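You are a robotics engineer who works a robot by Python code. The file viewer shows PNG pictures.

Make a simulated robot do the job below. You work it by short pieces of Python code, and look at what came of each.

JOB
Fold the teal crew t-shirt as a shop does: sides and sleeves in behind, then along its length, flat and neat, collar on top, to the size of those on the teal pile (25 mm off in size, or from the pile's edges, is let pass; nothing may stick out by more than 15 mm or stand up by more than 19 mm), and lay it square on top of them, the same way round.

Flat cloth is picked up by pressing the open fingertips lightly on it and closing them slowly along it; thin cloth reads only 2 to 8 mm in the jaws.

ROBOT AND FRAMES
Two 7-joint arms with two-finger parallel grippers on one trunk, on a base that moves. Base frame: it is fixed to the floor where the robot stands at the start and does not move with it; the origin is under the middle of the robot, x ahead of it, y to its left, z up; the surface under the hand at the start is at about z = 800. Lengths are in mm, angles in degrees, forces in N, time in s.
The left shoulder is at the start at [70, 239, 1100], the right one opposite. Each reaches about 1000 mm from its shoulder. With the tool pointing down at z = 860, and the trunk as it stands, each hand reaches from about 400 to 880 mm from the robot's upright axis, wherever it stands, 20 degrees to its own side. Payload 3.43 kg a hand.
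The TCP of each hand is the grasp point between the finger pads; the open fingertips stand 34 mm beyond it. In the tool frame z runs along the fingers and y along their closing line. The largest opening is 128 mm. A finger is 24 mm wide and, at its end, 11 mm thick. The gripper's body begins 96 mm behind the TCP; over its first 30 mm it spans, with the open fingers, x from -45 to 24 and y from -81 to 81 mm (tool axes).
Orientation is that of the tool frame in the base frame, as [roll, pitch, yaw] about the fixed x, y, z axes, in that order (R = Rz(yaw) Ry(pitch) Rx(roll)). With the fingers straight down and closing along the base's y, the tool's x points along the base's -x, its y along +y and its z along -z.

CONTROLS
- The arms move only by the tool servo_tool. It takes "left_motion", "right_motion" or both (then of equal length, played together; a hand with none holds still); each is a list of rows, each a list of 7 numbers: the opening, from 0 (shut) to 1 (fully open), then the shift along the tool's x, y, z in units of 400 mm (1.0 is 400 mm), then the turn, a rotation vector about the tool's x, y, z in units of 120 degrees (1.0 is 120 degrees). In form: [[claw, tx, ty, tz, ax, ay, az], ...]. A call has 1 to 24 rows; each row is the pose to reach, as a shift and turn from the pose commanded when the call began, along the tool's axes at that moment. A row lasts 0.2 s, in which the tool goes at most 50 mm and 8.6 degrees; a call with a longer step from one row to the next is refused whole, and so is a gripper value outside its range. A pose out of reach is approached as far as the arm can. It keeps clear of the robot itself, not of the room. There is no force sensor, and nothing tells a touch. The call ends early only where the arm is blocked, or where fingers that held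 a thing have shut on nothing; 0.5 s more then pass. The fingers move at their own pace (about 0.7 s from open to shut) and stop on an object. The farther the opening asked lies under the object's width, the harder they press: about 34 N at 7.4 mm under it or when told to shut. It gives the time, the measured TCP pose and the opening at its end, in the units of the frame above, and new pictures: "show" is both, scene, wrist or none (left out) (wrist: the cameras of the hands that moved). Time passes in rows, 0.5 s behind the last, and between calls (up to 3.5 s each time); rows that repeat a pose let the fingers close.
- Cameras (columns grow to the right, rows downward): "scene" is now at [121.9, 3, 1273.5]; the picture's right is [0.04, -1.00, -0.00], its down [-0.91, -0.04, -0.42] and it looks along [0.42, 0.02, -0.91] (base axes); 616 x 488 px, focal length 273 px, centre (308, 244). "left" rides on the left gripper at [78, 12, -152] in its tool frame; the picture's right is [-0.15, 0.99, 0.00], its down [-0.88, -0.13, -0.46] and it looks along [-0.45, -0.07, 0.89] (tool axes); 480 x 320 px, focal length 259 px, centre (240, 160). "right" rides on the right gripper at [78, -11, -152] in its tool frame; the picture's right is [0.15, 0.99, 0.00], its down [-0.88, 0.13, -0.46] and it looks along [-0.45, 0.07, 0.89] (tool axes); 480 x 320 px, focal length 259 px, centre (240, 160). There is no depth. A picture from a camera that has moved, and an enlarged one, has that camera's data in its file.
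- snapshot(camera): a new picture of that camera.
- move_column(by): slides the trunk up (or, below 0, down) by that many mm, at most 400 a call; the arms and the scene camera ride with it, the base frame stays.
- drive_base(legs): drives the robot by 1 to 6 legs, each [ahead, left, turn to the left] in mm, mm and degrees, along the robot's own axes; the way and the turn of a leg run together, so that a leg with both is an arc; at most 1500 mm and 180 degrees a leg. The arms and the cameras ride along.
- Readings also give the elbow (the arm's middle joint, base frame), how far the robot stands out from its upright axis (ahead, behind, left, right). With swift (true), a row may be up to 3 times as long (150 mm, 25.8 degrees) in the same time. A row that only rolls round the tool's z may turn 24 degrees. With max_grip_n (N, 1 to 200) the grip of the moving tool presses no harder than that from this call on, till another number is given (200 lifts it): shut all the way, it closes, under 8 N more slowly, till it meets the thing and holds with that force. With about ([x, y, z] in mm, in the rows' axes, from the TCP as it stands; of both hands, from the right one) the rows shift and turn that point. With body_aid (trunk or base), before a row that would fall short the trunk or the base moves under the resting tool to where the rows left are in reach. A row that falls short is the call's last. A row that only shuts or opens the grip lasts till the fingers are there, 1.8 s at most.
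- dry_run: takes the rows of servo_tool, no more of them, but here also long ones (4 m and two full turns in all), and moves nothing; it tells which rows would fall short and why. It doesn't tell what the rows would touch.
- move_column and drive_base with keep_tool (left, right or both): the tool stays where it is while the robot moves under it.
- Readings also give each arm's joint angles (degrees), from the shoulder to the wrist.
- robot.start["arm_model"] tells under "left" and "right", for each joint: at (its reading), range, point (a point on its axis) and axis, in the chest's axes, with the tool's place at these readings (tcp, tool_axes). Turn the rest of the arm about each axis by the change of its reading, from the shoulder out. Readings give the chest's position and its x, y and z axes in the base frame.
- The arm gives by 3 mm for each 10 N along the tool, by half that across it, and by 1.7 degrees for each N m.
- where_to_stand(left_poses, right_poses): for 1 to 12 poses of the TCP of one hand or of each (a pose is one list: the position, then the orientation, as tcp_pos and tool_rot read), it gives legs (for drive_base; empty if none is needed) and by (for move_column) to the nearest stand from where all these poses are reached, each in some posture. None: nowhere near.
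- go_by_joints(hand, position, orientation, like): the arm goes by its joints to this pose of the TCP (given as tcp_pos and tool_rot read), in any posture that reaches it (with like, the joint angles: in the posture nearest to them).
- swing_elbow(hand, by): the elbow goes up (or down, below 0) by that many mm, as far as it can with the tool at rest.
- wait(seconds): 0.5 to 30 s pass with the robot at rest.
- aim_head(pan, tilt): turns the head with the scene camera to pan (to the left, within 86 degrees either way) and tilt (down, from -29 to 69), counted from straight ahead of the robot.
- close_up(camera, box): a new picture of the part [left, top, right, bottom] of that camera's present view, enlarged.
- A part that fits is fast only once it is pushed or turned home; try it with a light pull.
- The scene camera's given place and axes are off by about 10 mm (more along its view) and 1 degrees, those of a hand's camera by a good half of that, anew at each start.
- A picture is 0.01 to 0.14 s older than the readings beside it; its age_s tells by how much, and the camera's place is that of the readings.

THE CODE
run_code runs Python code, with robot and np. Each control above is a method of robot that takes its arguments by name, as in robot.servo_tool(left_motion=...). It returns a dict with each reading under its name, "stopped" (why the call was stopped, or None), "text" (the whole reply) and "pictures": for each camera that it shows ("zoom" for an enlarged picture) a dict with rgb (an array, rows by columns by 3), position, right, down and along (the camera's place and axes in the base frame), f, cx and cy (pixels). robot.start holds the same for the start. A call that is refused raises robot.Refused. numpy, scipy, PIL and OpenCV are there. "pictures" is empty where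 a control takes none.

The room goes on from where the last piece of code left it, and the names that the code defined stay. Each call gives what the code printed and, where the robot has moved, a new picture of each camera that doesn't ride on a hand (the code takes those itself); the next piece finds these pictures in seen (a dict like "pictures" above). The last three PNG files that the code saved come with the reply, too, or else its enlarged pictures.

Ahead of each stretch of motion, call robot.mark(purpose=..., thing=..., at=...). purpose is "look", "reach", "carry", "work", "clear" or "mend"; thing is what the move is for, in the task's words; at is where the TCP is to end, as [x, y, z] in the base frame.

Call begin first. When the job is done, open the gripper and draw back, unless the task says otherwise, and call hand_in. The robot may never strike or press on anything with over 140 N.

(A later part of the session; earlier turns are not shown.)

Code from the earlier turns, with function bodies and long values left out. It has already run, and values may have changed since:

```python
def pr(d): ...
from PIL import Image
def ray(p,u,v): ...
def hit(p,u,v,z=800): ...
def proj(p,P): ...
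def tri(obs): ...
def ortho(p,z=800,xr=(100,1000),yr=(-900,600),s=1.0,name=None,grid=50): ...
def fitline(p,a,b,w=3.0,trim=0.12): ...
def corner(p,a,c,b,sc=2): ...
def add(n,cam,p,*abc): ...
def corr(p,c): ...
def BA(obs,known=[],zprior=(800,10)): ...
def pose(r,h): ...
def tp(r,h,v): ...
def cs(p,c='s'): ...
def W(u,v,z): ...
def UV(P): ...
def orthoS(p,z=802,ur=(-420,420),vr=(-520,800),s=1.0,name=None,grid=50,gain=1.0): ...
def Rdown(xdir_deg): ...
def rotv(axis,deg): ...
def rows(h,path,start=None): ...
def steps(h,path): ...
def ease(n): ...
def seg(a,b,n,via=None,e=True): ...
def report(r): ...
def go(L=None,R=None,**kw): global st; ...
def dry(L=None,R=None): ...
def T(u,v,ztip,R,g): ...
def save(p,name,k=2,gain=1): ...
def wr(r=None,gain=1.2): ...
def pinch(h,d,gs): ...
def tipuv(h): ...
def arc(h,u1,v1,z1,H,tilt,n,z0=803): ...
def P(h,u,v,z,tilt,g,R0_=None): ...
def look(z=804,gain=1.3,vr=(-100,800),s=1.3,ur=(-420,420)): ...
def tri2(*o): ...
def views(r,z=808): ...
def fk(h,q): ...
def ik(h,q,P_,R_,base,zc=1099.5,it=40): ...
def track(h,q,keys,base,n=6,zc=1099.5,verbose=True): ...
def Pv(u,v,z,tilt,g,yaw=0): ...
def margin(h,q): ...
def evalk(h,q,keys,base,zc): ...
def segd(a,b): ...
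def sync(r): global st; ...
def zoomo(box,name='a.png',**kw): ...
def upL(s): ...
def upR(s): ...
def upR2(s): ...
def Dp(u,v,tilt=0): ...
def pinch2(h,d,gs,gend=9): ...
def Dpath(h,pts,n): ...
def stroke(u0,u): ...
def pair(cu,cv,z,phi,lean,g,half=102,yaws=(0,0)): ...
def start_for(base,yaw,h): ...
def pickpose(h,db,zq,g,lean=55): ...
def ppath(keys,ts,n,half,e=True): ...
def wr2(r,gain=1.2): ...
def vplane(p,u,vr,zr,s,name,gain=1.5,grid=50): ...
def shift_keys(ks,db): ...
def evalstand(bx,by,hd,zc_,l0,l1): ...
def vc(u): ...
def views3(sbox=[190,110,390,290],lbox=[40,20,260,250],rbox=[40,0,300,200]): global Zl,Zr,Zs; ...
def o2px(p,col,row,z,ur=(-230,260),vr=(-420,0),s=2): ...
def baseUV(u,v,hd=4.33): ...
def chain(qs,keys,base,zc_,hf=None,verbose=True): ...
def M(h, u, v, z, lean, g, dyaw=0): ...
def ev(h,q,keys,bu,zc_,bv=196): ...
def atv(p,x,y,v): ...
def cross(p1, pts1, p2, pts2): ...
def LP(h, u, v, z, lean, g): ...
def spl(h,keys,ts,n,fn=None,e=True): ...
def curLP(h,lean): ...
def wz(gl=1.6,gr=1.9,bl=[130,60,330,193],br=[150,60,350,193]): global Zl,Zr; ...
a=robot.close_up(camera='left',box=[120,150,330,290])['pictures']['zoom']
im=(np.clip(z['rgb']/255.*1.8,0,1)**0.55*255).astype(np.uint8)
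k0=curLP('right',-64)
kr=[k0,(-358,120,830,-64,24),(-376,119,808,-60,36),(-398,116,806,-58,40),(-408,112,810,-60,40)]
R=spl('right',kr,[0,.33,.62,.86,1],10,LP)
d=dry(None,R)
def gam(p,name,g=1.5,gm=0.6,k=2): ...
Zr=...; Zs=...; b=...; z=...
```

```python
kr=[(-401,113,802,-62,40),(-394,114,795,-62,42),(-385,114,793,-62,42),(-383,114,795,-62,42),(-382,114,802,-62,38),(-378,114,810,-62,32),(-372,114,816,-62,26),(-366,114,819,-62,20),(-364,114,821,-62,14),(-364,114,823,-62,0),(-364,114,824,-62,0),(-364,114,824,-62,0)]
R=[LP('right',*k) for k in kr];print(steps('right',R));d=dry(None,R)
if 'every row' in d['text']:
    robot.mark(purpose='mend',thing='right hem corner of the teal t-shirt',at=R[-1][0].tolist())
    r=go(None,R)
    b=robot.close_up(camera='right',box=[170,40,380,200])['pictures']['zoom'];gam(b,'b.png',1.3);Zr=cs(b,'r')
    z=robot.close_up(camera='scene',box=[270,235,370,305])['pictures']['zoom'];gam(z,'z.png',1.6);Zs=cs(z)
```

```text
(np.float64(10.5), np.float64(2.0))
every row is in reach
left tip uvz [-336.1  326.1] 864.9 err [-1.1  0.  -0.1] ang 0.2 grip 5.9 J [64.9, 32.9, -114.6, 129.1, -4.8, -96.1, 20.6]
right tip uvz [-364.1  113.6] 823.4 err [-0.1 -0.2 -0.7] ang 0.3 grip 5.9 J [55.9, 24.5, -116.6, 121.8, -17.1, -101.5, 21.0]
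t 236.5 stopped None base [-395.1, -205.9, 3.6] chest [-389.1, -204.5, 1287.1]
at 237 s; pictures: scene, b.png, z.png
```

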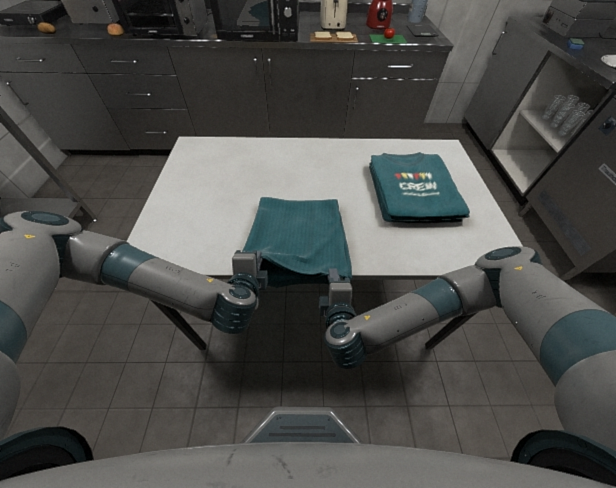

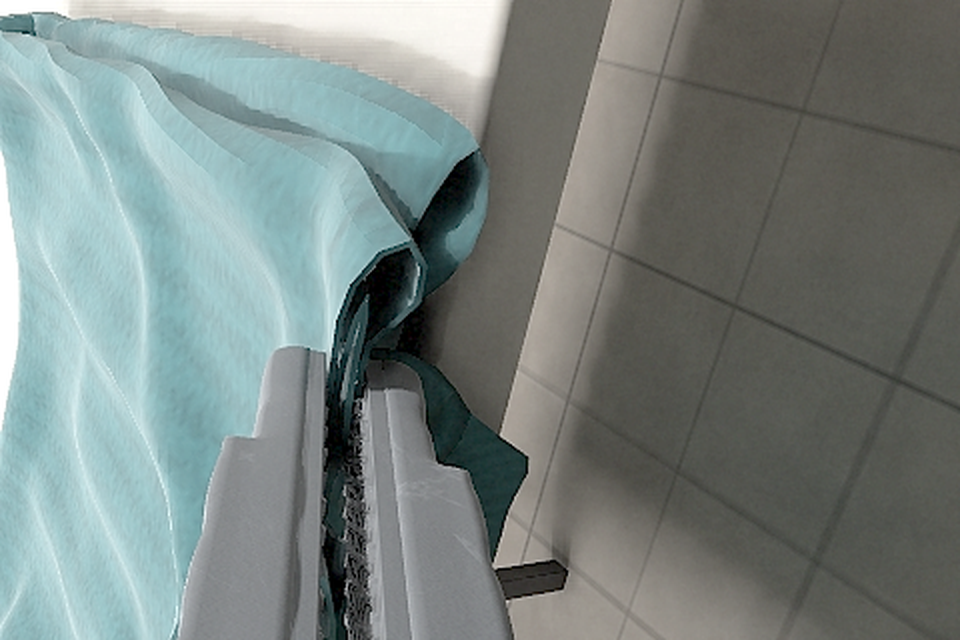

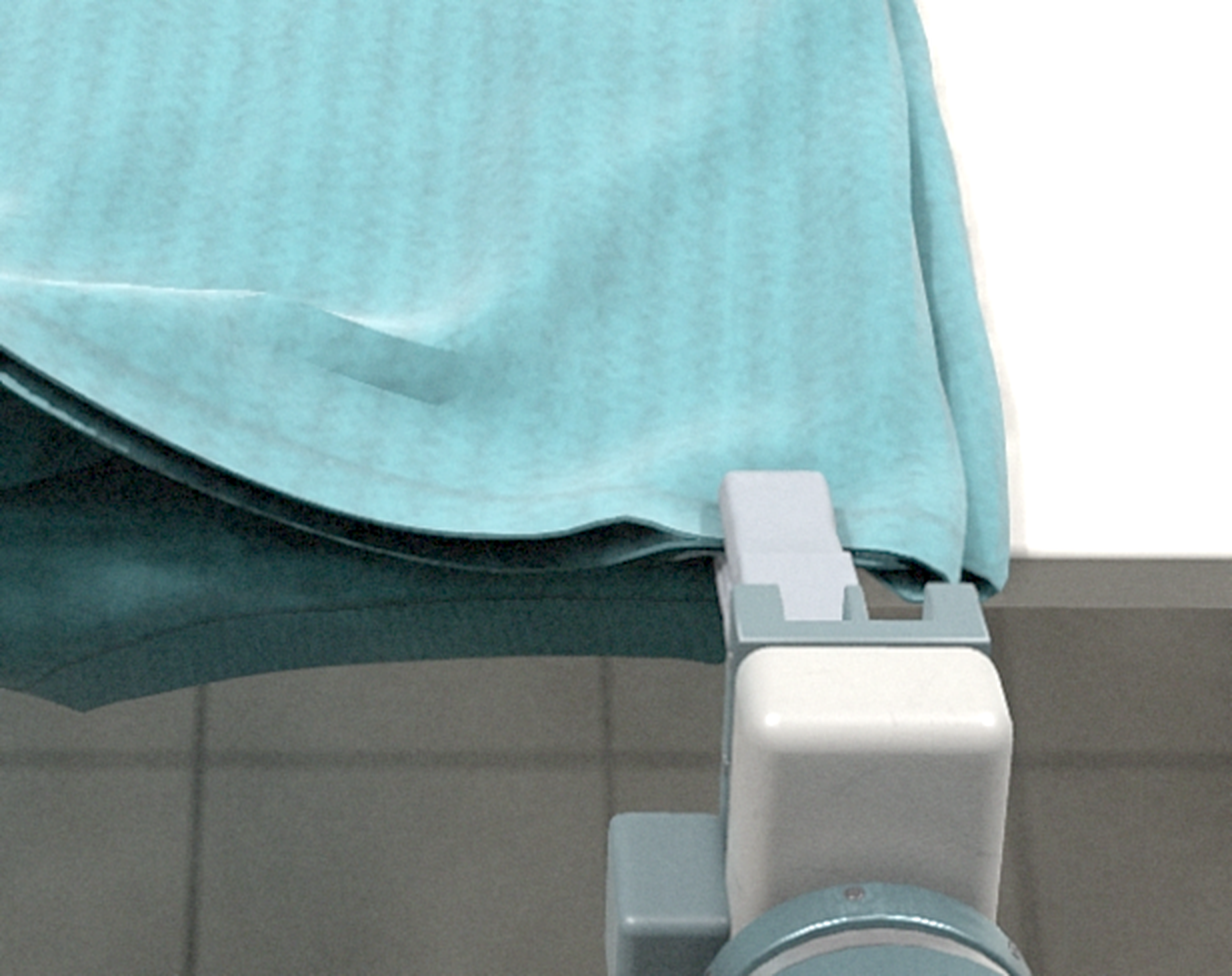

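```python
R=spl('right',[(*tipuv('right'),-62,0),(-346,113,866,-56,0)],[0,1],5)
r=go(None,R)
b=robot.close_up(camera='right',box=[170,40,380,200])['pictures']['zoom'];gam(b,'b.png',1.3);Zr=cs(b,'r')
z=robot.close_up(camera='scene',box=[250,235,370,305])['pictures']['zoom'];gam(z,'z.png',1.6);Zs=cs(z)
```

```text
left tip uvz [-336.1  326.1] 864.9 err [-1.1  0.  -0.1] ang 0.2 grip 5.9 J [64.9, 32.9, -114.6, 129.1, -4.9, -96.1, 20.6]
right tip uvz [-346.4  112.5] 866.2 err [-0.3 -0.4  0.2] ang 0.2 grip 5.9 J [61.8, 26.4, -110.8, 127.3, -4.0, -100.1, 17.3]
t 238.4 stopped None base [-395.1, -205.9, 3.6] chest [-388.9, -204.5, 1287.5]
at 239 s; pictures: scene, b.png, z.png
```

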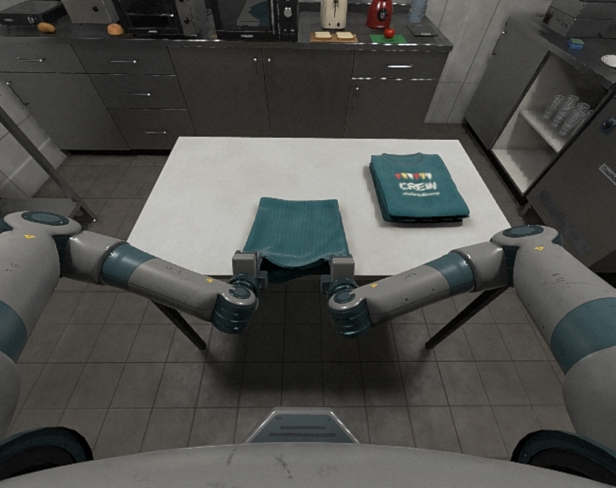

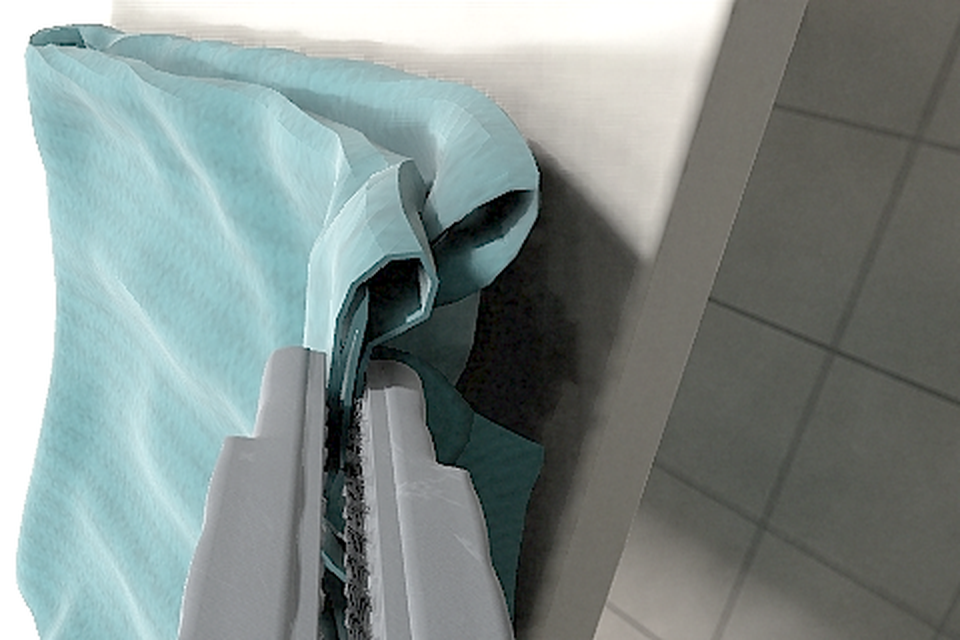

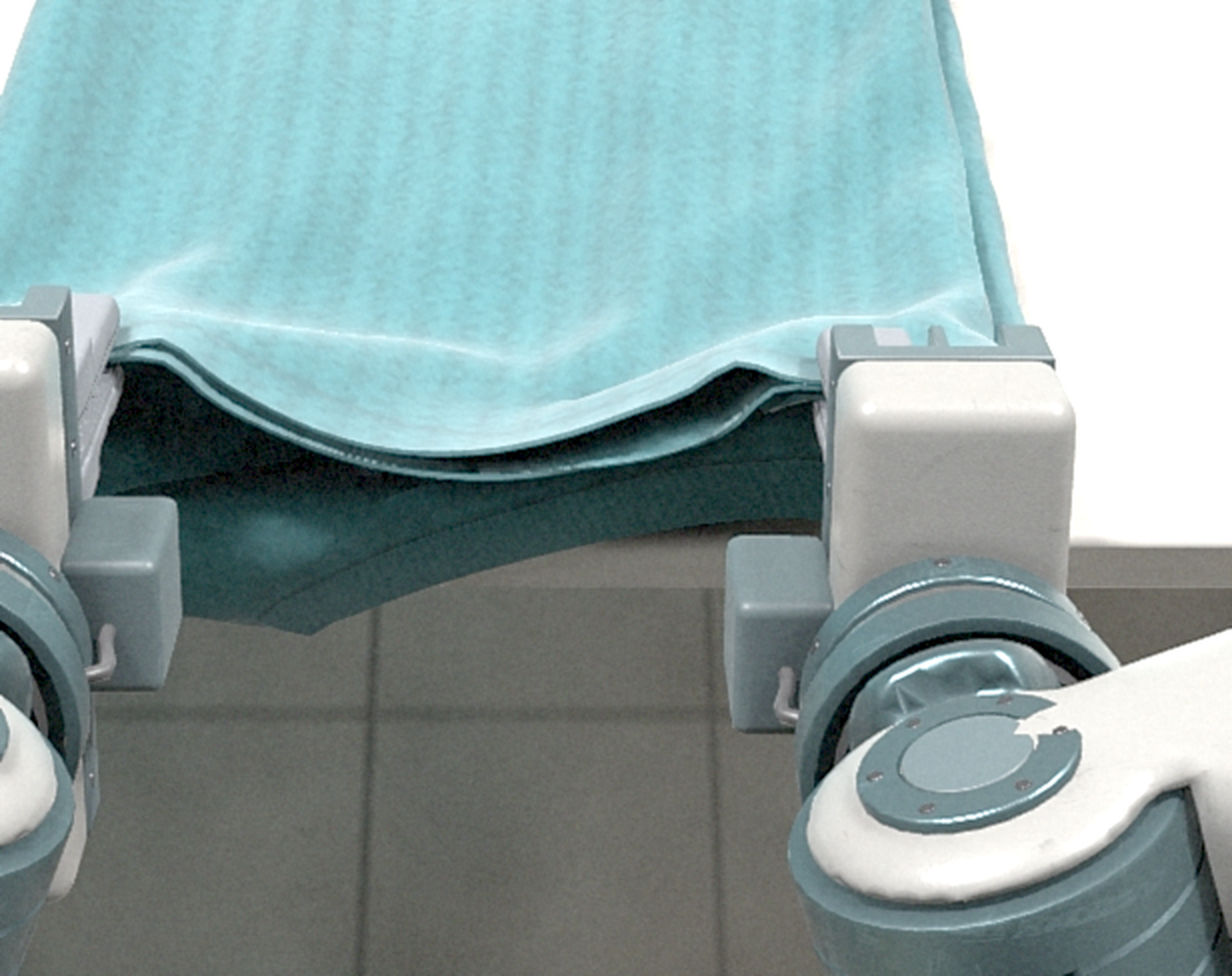

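```python
b=robot.close_up(camera='right',box=[235,105,305,160])['pictures']['zoom'];gam(b,'b.png',2.6,0.55,2)
z=robot.close_up(camera='scene',box=[305,255,345,287])['pictures']['zoom'];gam(z,'z.png',2.6,0.55,2)
gam({'rgb':Zr['rgb']},'a.png',2.6,0.55,2)
```

```text
at 239 s; pictures: b.png, z.png, a.png
```

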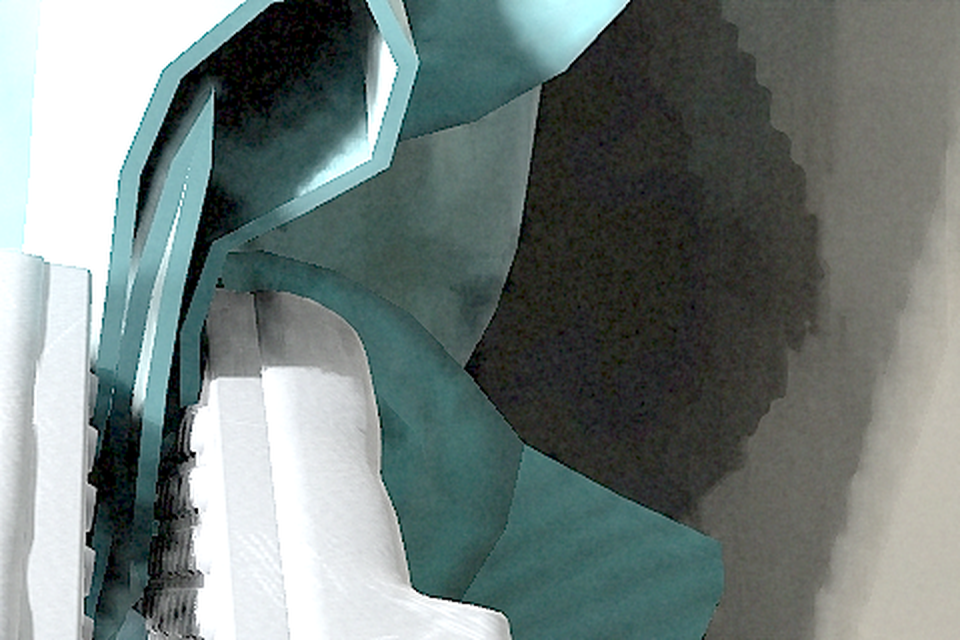

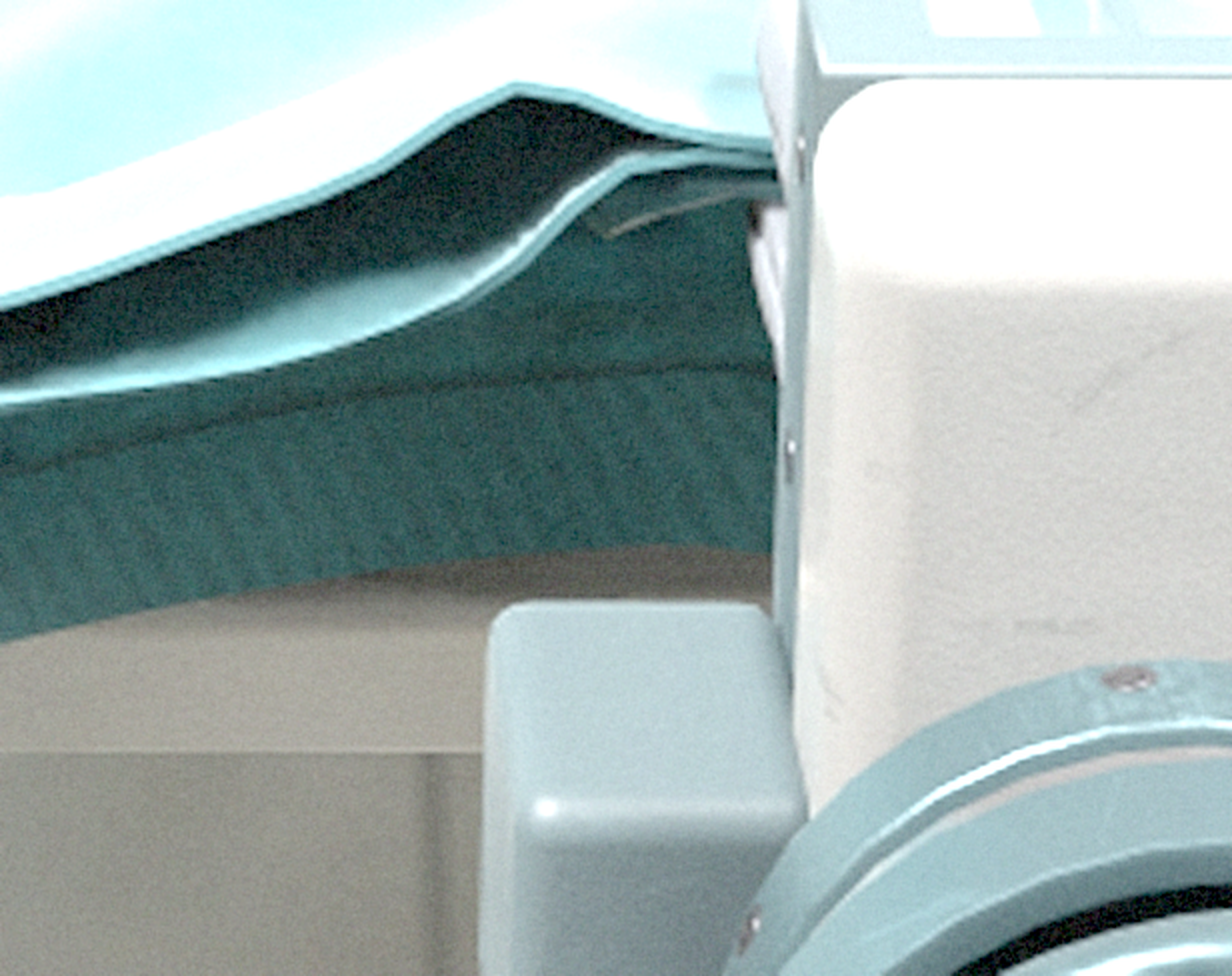

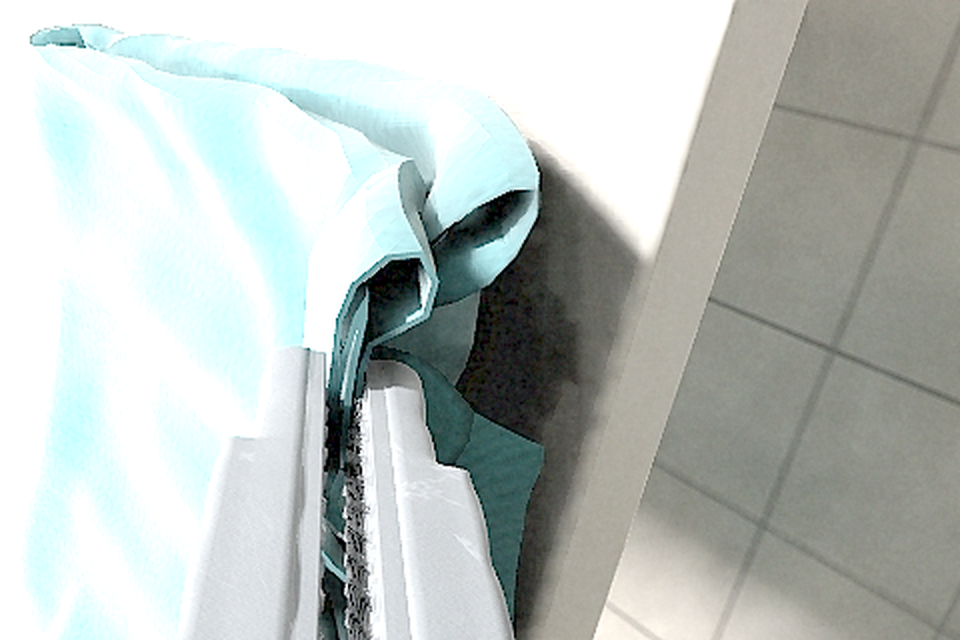

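```python
L=spl('left',[(*tipuv('left'),-56,0),(-312,324,930,-44,0)],[0,1],6);R=spl('right',[(*tipuv('right'),-56,0),(-322,112,932,-44,0)],[0,1],6)
print(steps('left',L),steps('right',R));d=dry(L,R)
if 'every row' in d['text']:
    robot.mark(purpose='mend',thing='open the hem half of the teal t-shirt',at=L[-1][0].tolist())
    r=go(L,R)
    b=robot.close_up(camera='right',box=[170,40,410,220])['pictures']['zoom'];gam(b,'b.png',1.6);Zr=cs(b,'r')
    z=robot.close_up(camera='scene',box=[240,205,370,305])['pictures']['zoom'];gam(z,'z.png',1.8);Zs=cs(z)
```

```text
(np.float64(16.7), np.float64(2.7)) (np.float64(17.0), np.float64(2.7))
every row is in reach
left tip uvz [-313.1  323.9] 930.8 err [-1.1 -0.3  0.7] ang 0.2 grip 5.2 J [76.1, 35.0, -104.8, 131.9, 22.7, -91.4, 13.9]
right tip uvz [-321.9  112. ] 931.9 err [ 0.   0.1 -0.2] ang 0.1 grip 4.8 J [71.4, 28.6, -99.0, 130.1, 22.6, -96.9, 11.0]
t 240.6 stopped None base [-395.1, -205.9, 3.6] chest [-388.4, -204.5, 1287.0]
at 241 s; pictures: scene, b.png, z.png
```

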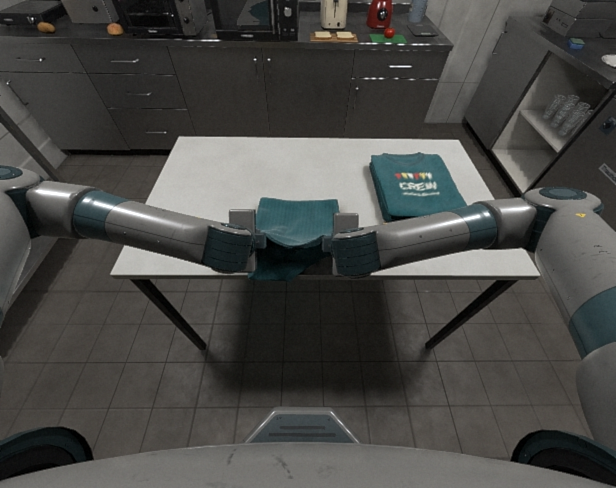

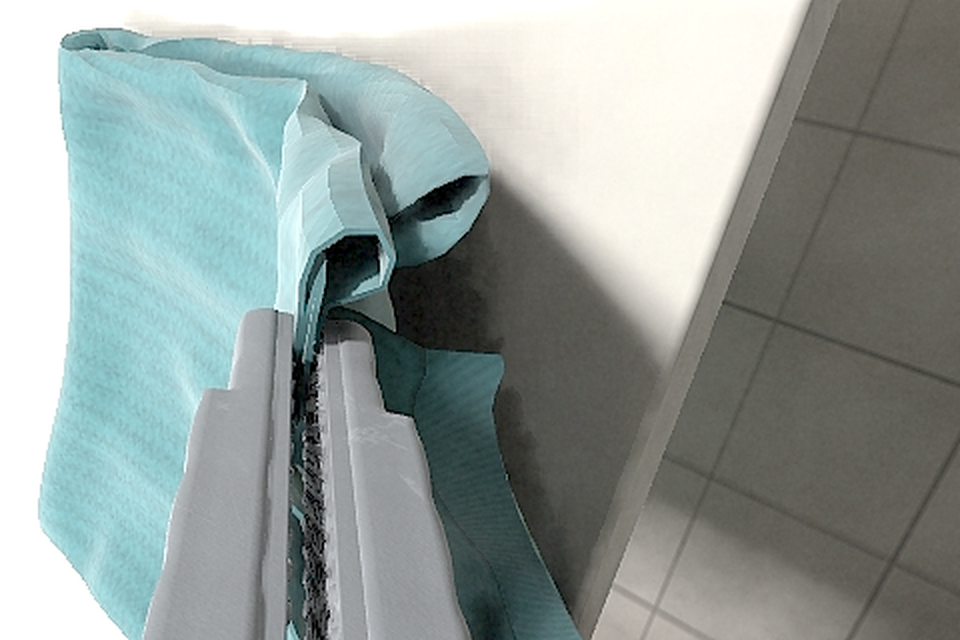

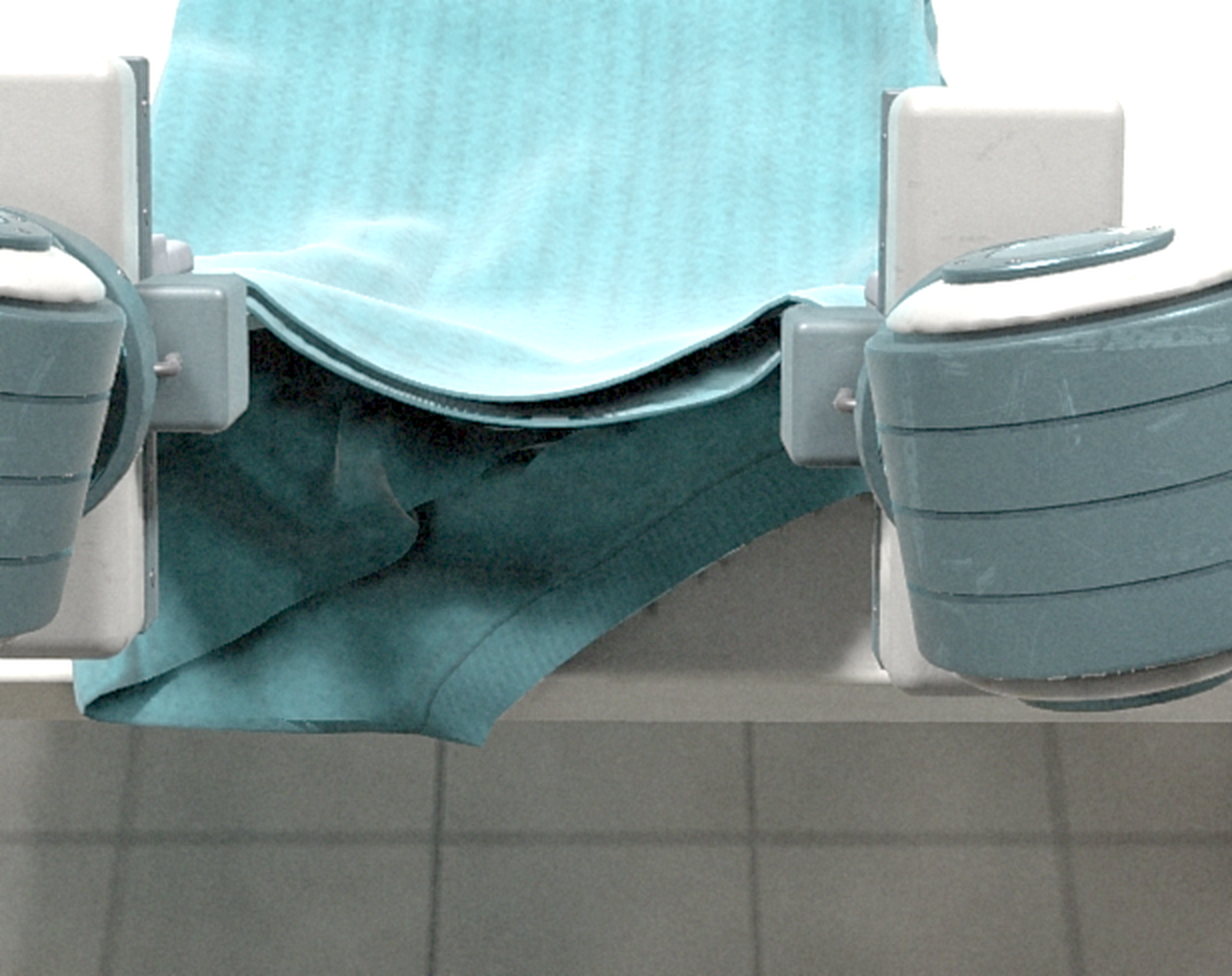

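```python
L=spl('left',[(*tipuv('left'),-44,0,0),(-328,285,872,-45,0,-6),(-331,246,828,-45,0,-12),(-331,243,811,-45,0,-12)],[0,.4,.8,1],11)
R=spl('right',[(*tipuv('right'),-44,0,0),(-348,108,862,-50,0,6)],[0,1],8);R=R+[R[-1]]*3
print(steps('left',L),steps('right',R));d=dry(L,R)
if 'every row' in d['text']:
    robot.mark(purpose='mend',thing='free the shoulder edge snagged on the hem',at=L[-1][0].tolist())
    r=go(L,R)
    a=robot.close_up(camera='left',box=[70,40,330,220])['pictures']['zoom'];gam(a,'a.png',1.6)
    b=robot.close_up(camera='right',box=[170,40,410,220])['pictures']['zoom'];gam(b,'b.png',1.6);Zr=cs(b,'r')
    z=robot.close_up(camera='scene',box=[240,205,370,305])['pictures']['zoom'];gam(z,'z.png',1.8);Zs=cs(z)
```

```text
(np.float64(20.1), np.float64(2.4)) (np.float64(13.1), np.float64(1.4))
every row is in reach
left tip uvz [-331.7  242.7] 814.0 err [-0.8 -0.3  2.8] ang 0.5 grip 5.2 J [65.5, 26.6, -112.4, 119.9, 6.6, -80.5, 12.2]
right tip uvz [-348.3  107.6] 862.1 err [-0.2 -0.4  0.1] ang 0.3 grip 4.8 J [64.2, 30.9, -109.3, 129.0, 2.6, -90.8, 12.4]
t 243.5 stopped None base [-395.1, -205.8, 3.6] chest [-389.5, -204.7, 1288.0]
at 243 s; pictures: scene, a.png, b.png, z.png
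```

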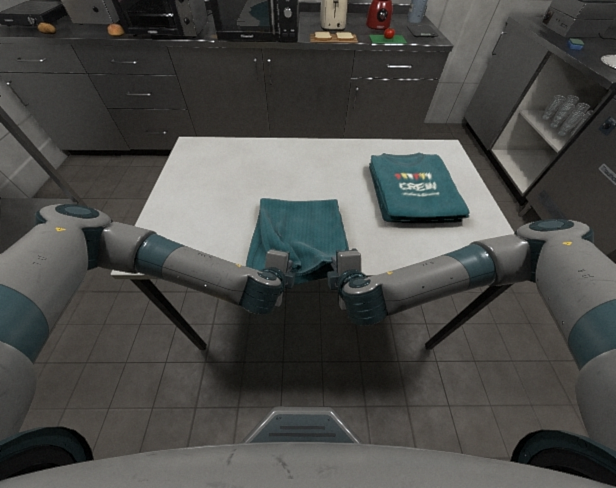

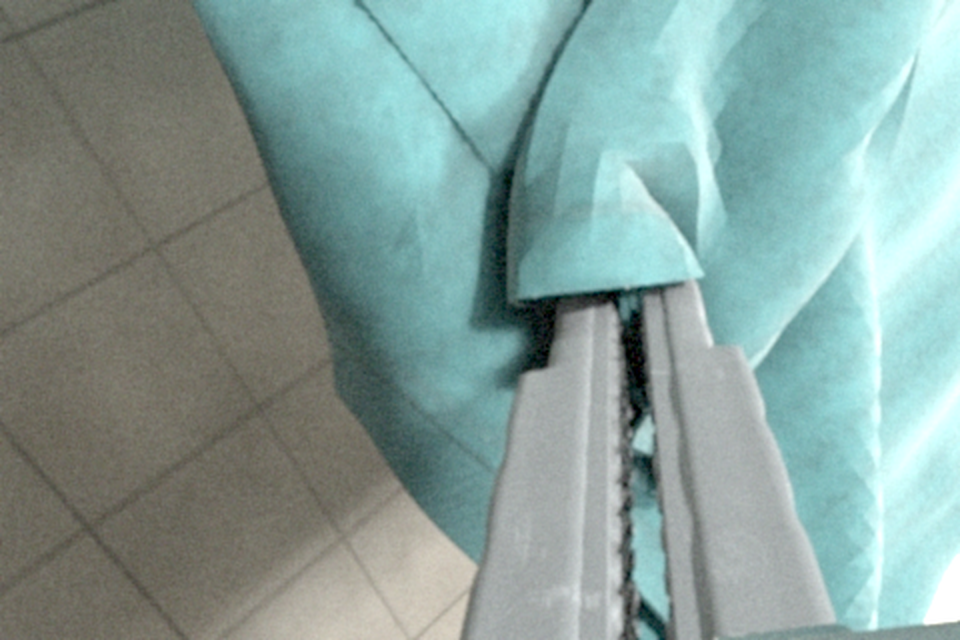

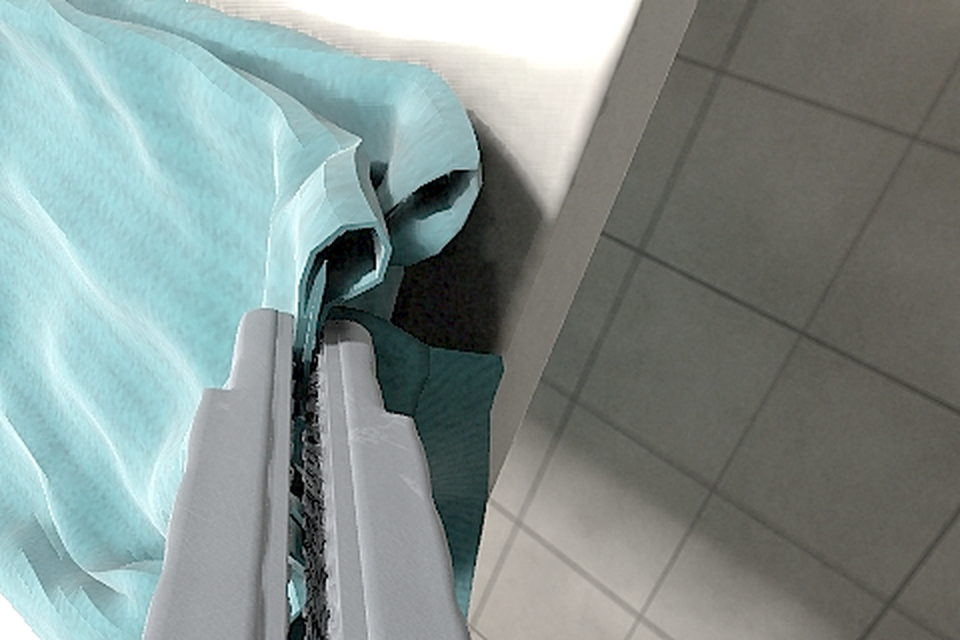

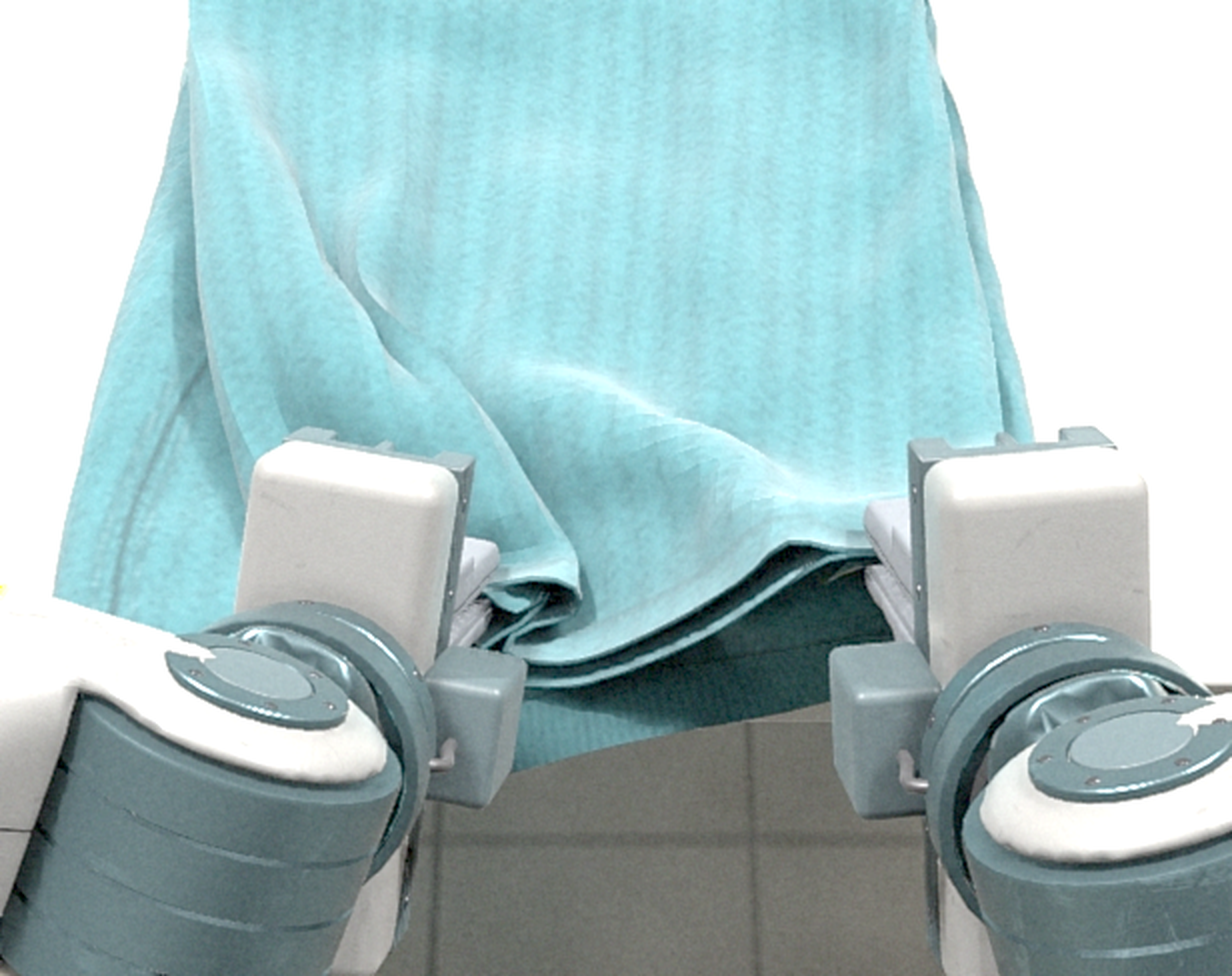

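```python
R=spl('right',[(*tipuv('right'),-50,0,6),(-340,92,905,-46,0,6)],[0,1],6)
print(steps('right',R));d=dry(None,R)
if 'every row' in d['text']:
    robot.mark(purpose='mend',thing='free the shoulder edge snagged on the hem',at=R[-1][0].tolist())
    r=go(None,R)
    a=robot.close_up(camera='left',box=[70,40,330,220])['pictures']['zoom'];gam(a,'a.png',1.6)
    b=robot.close_up(camera='right',box=[170,40,410,220])['pictures']['zoom'];gam(b,'b.png',1.6);Zr=cs(b,'r')
    z=robot.close_up(camera='scene',box=[240,205,370,305])['pictures']['zoom'];gam(z,'z.png',1.8);Zs=cs(z)
```

```text
(np.float64(10.7), np.float64(0.9))
every row is in reach
left tip uvz [-332.   241.1] 813.2 err [-0.9 -1.8  2.1] ang 0.3 grip 5.2 J [65.6, 26.6, -112.4, 119.9, 6.8, -80.3, 12.1]
right tip uvz [-340.3   91.7] 904.4 err [-0.3 -0.2 -0.7] ang 0.3 grip 4.8 J [69.4, 34.0, -105.0, 133.0, 13.3, -90.2, 9.1]
t 245.1 stopped None base [-395.1, -205.9, 3.6] chest [-388.9, -205.0, 1287.9]
at 245 s; pictures: scene, a.png, b.png, z.png
```

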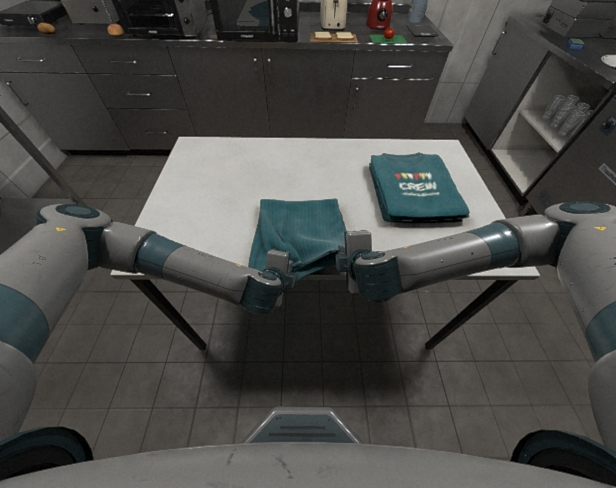

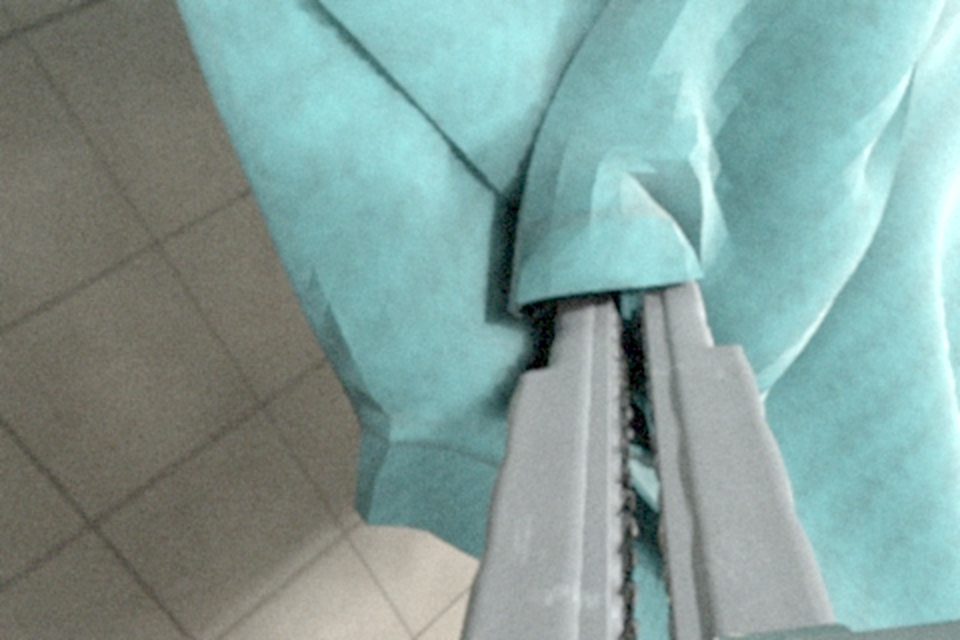

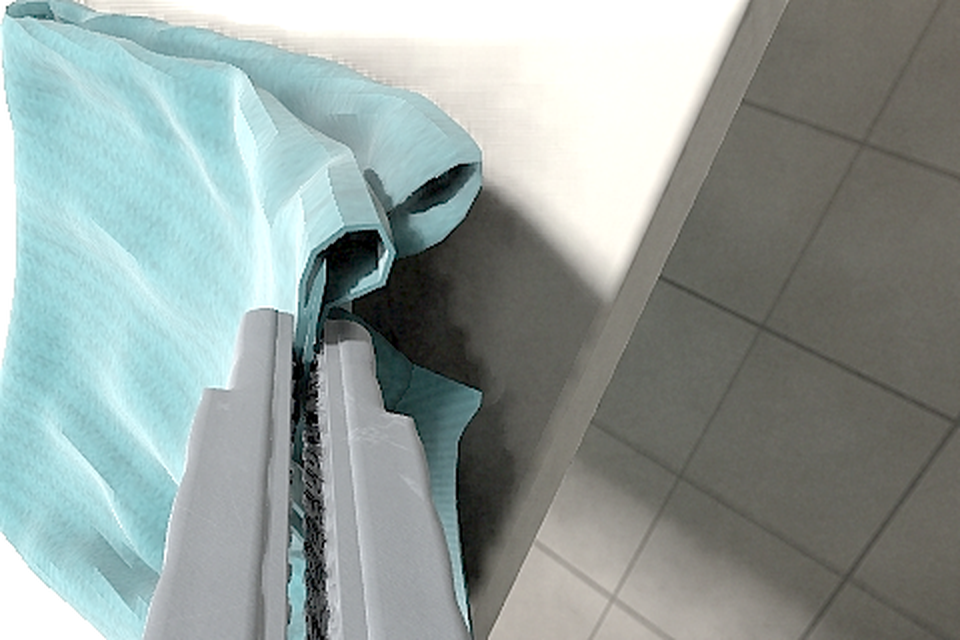

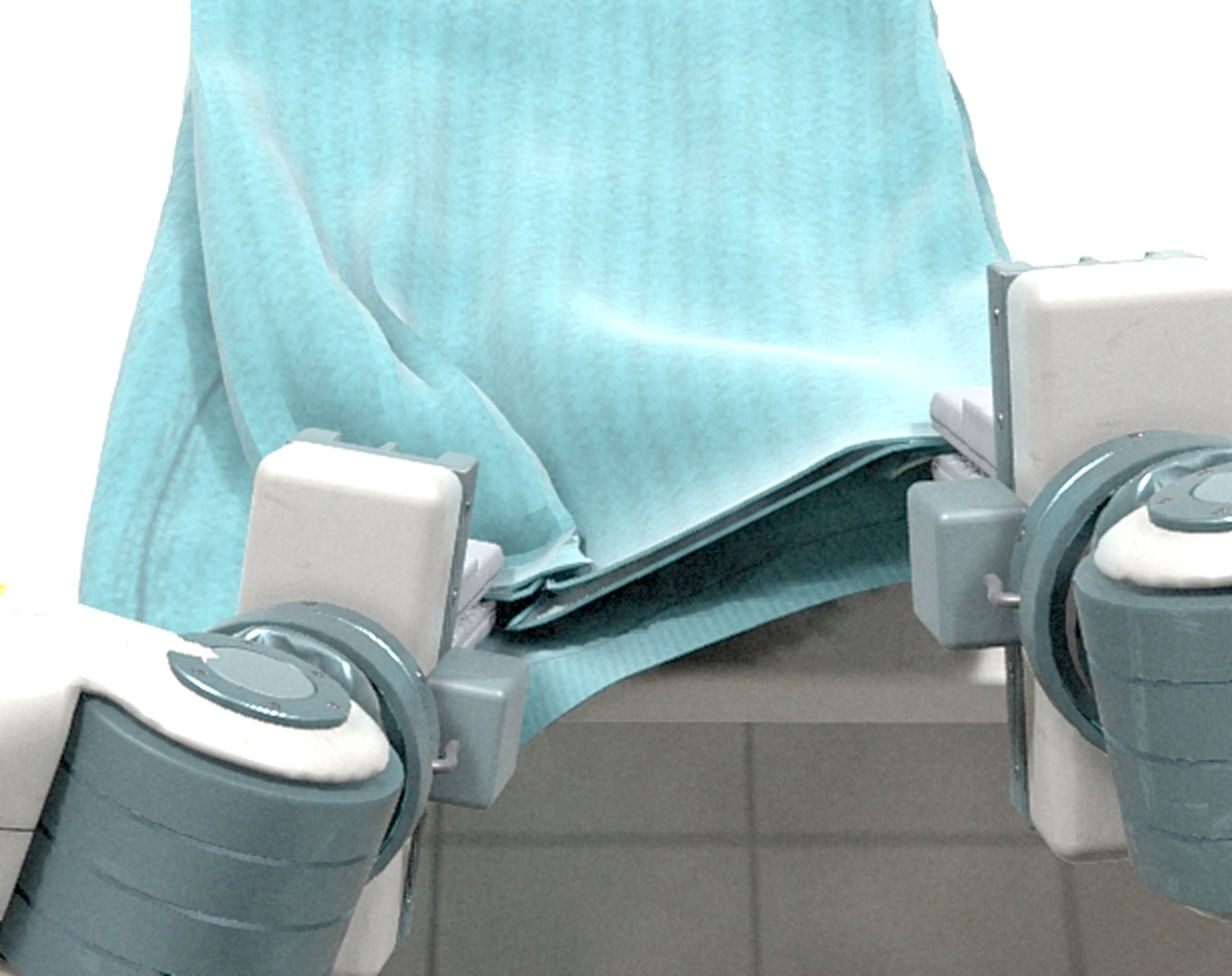

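```python
L=spl('left',[(*tipuv('left'),-45,0,-12),(-333,258,845,-46,0,-9),(-335,322,872,-50,0,0)],[0,.35,1],10)
R=spl('right',[(*tipuv('right'),-46,0,6),(-352,106,858,-54,0,3),(-370,112,822,-60,0,0)],[0,.55,1],10)
for k in [(-372,112,818,-60,14),(-376,112,812,-60,26),(-388,111,807,-60,36),(-402,109,803,-62,40),(-412,108,800,-64,40)]:
    R.append(LP('right',*k));L.append(list(L[-1]))
print(steps('left',L),steps('right',R));d=dry(L,R)
if 'every row' in d['text']:
    robot.mark(purpose='mend',thing='free the shoulder edge snagged on the hem',at=R[-1][0].tolist())
    r=go(L,R)
    b=robot.close_up(camera='right',box=[170,40,380,200])['pictures']['zoom'];gam(b,'a.png',1.5);Zr=cs(b,'r')
    b=robot.close_up(camera='right',box=[225,85,325,175])['pictures']['zoom'];gam(b,'b.png',2.4,0.55);Zr2=cs(b,'r')
    z=robot.close_up(camera='scene',box=[240,225,370,305])['pictures']['zoom'];gam(z,'z.png',1.8);Zs=cs(z)
```

```text
(np.float64(13.2), np.float64(1.9)) (np.float64(14.6), np.float64(2.1))
every row is in reach
left tip uvz [-335.7  321.8] 872.5 err [-0.6 -0.3  0.5] ang 0.2 grip 4.8 J [67.1, 33.2, -110.7, 130.1, 5.3, -94.2, 17.9]
right tip uvz [-402.9  107.4] 817.9 err [ 0.4 -0.5  0. ] ang 0.4 grip 40.0 J [50.4, 25.3, -117.2, 124.1, -24.7, -105.5, 19.0]
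t 248.7 stopped None base [-395.1, -205.9, 3.6] chest [-389.2, -204.6, 1287.4]
at 249 s; pictures: scene, a.png, b.png, z.png
```

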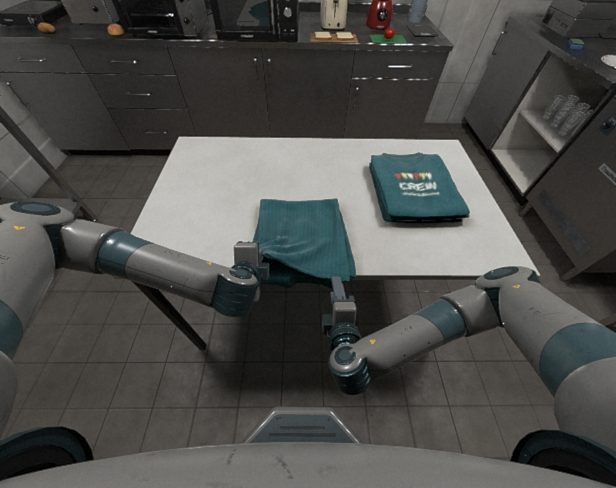

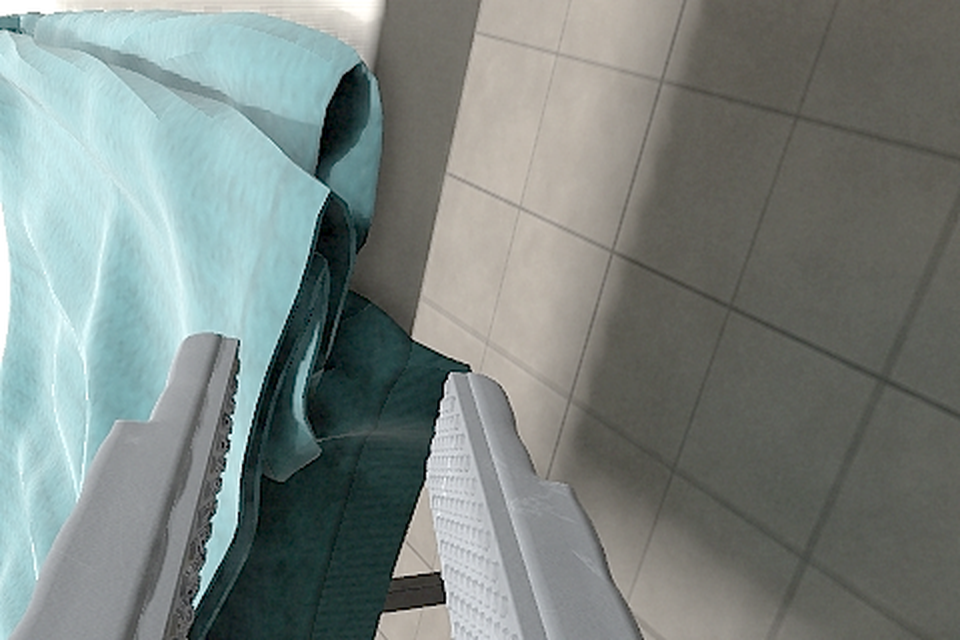

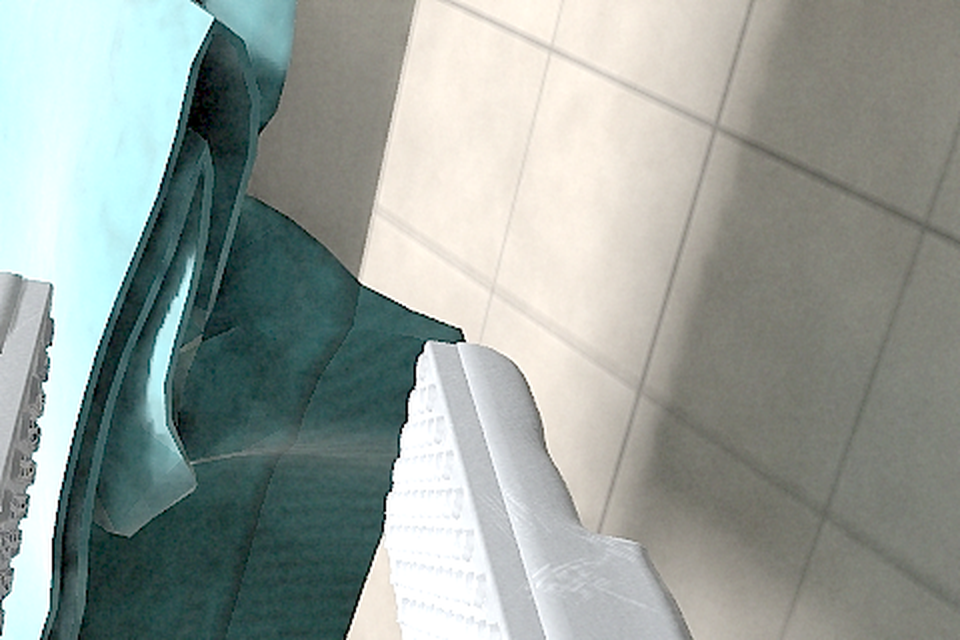

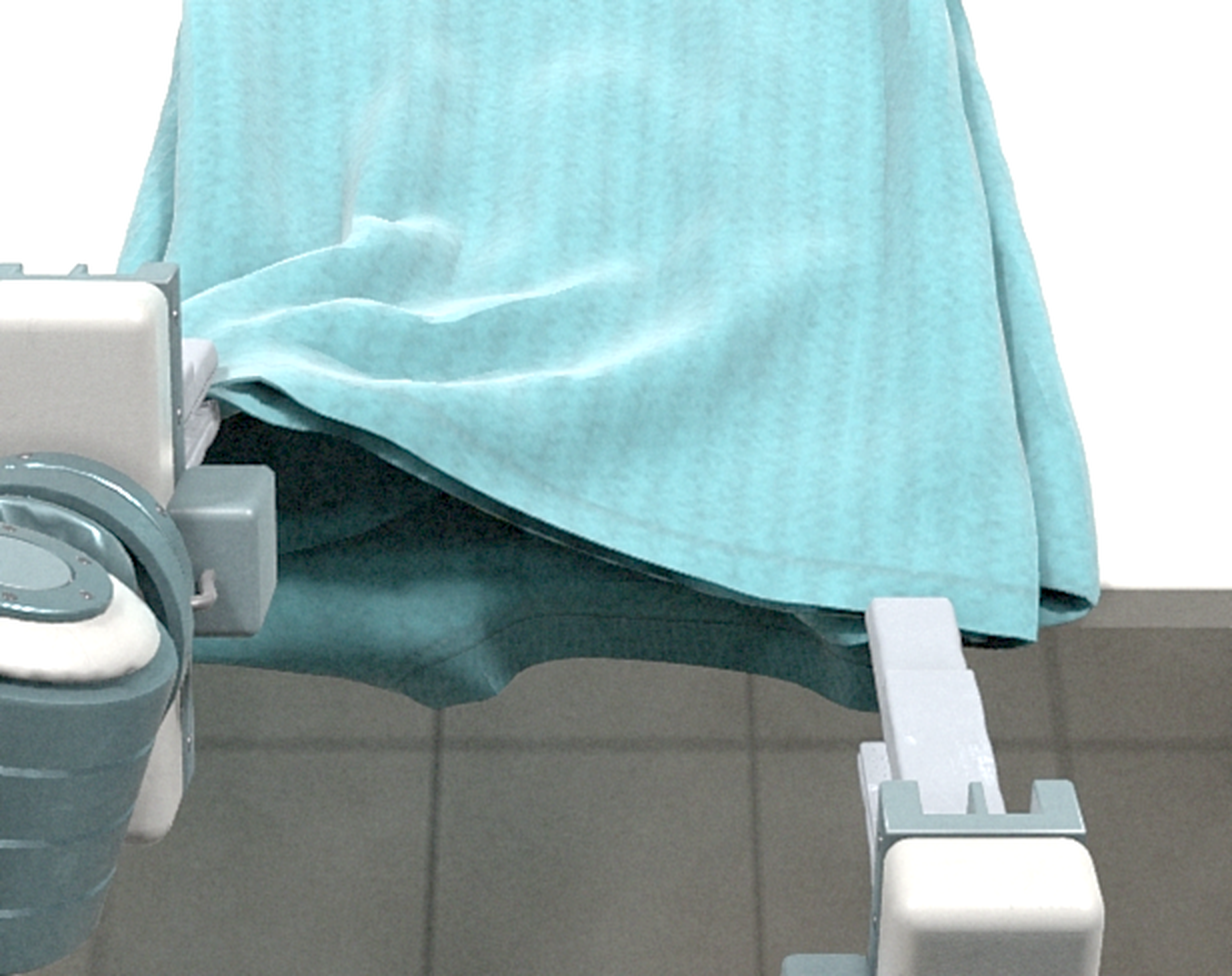

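```python
print('hem R corner',tri2((Zs,1036,640),(Zr,330,189)))
print('flap corner',tri2((Zs,832,641),(Zr,320,455)),tri2((Zs,812,628),(Zr,278,482)))
print('panel edge');cross(Zr,[(305,260),(278,340),(250,420),(238,520)],Zs,[(600,555),(700,580),(800,603),(870,612),(960,630),(1036,640)])
print('neck band edge');cross(Zr,[(420,510),(400,560),(380,630)],Zs,[(520,670),(600,657),(700,666),(790,680),(830,705),(880,713)])
print('shoulder corner',tri2((Zs,1092,603),(Zr,362,63)))
for v in (95,105,115): print(v,'cone',atv(Zr,308,405,v),'neck pt',atv(Zr,468,366,v))
orthoS(Zs,z=810,ur=(-440,-200),vr=(20,420),s=2.4,name='a.png',gain=1.7,grid=20);0
```

```text
hem R corner (array([-388.6,   67.8]), np.float64(819.3), [array([ 0.5, -0.3]), array([0.3, 0.8])])
flap corner (array([-383.4,  127.7]), np.float64(808.9), [array([-0.,  0.]), array([-0. , -0.1])]) (array([-383.9,  134.1]), np.float64(818.3), [array([ 0.5, -0.6]), array([0.5, 0.9])])
panel edge
    (array([-388.7,   81.5]), np.float64(822.5)) 0.4
    (array([-387.3,   98.5]), np.float64(825.2)) 0.2
    (array([-384.1,  117.9]), np.float64(827.5)) 0.4
    (array([-376.1,  147.5]), np.float64(823.4)) 0.4
neck band edge
    (array([-373.8,  151.1]), np.float64(771.5)) 0.1
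    (array([-371.8,  167.5]), np.float64(772.7)) 0.0
    (array([-368.9,  192.6]), np.float64(772.2)) 0.0
shoulder corner (array([-368.2,   46.7]), np.float64(806.0), [array([ 0.4, -0.2]), array([0.2, 0.7])])
95 cone (array([-425.9,   95. ]), np.float64(836.7)) neck pt (array([-411.1,   95. ]), np.float64(795.0))
105 cone (array([-404.9,  105. ]), np.float64(825.5)) neck pt (array([-387.9,  105. ]), np.float64(777.5))
115 cone (array([-383.9,  115. ]), np.float64(814.2)) neck pt (array([-364.7,  115. ]), np.float64(760.0))
at 249 s; pictures: a.png
```

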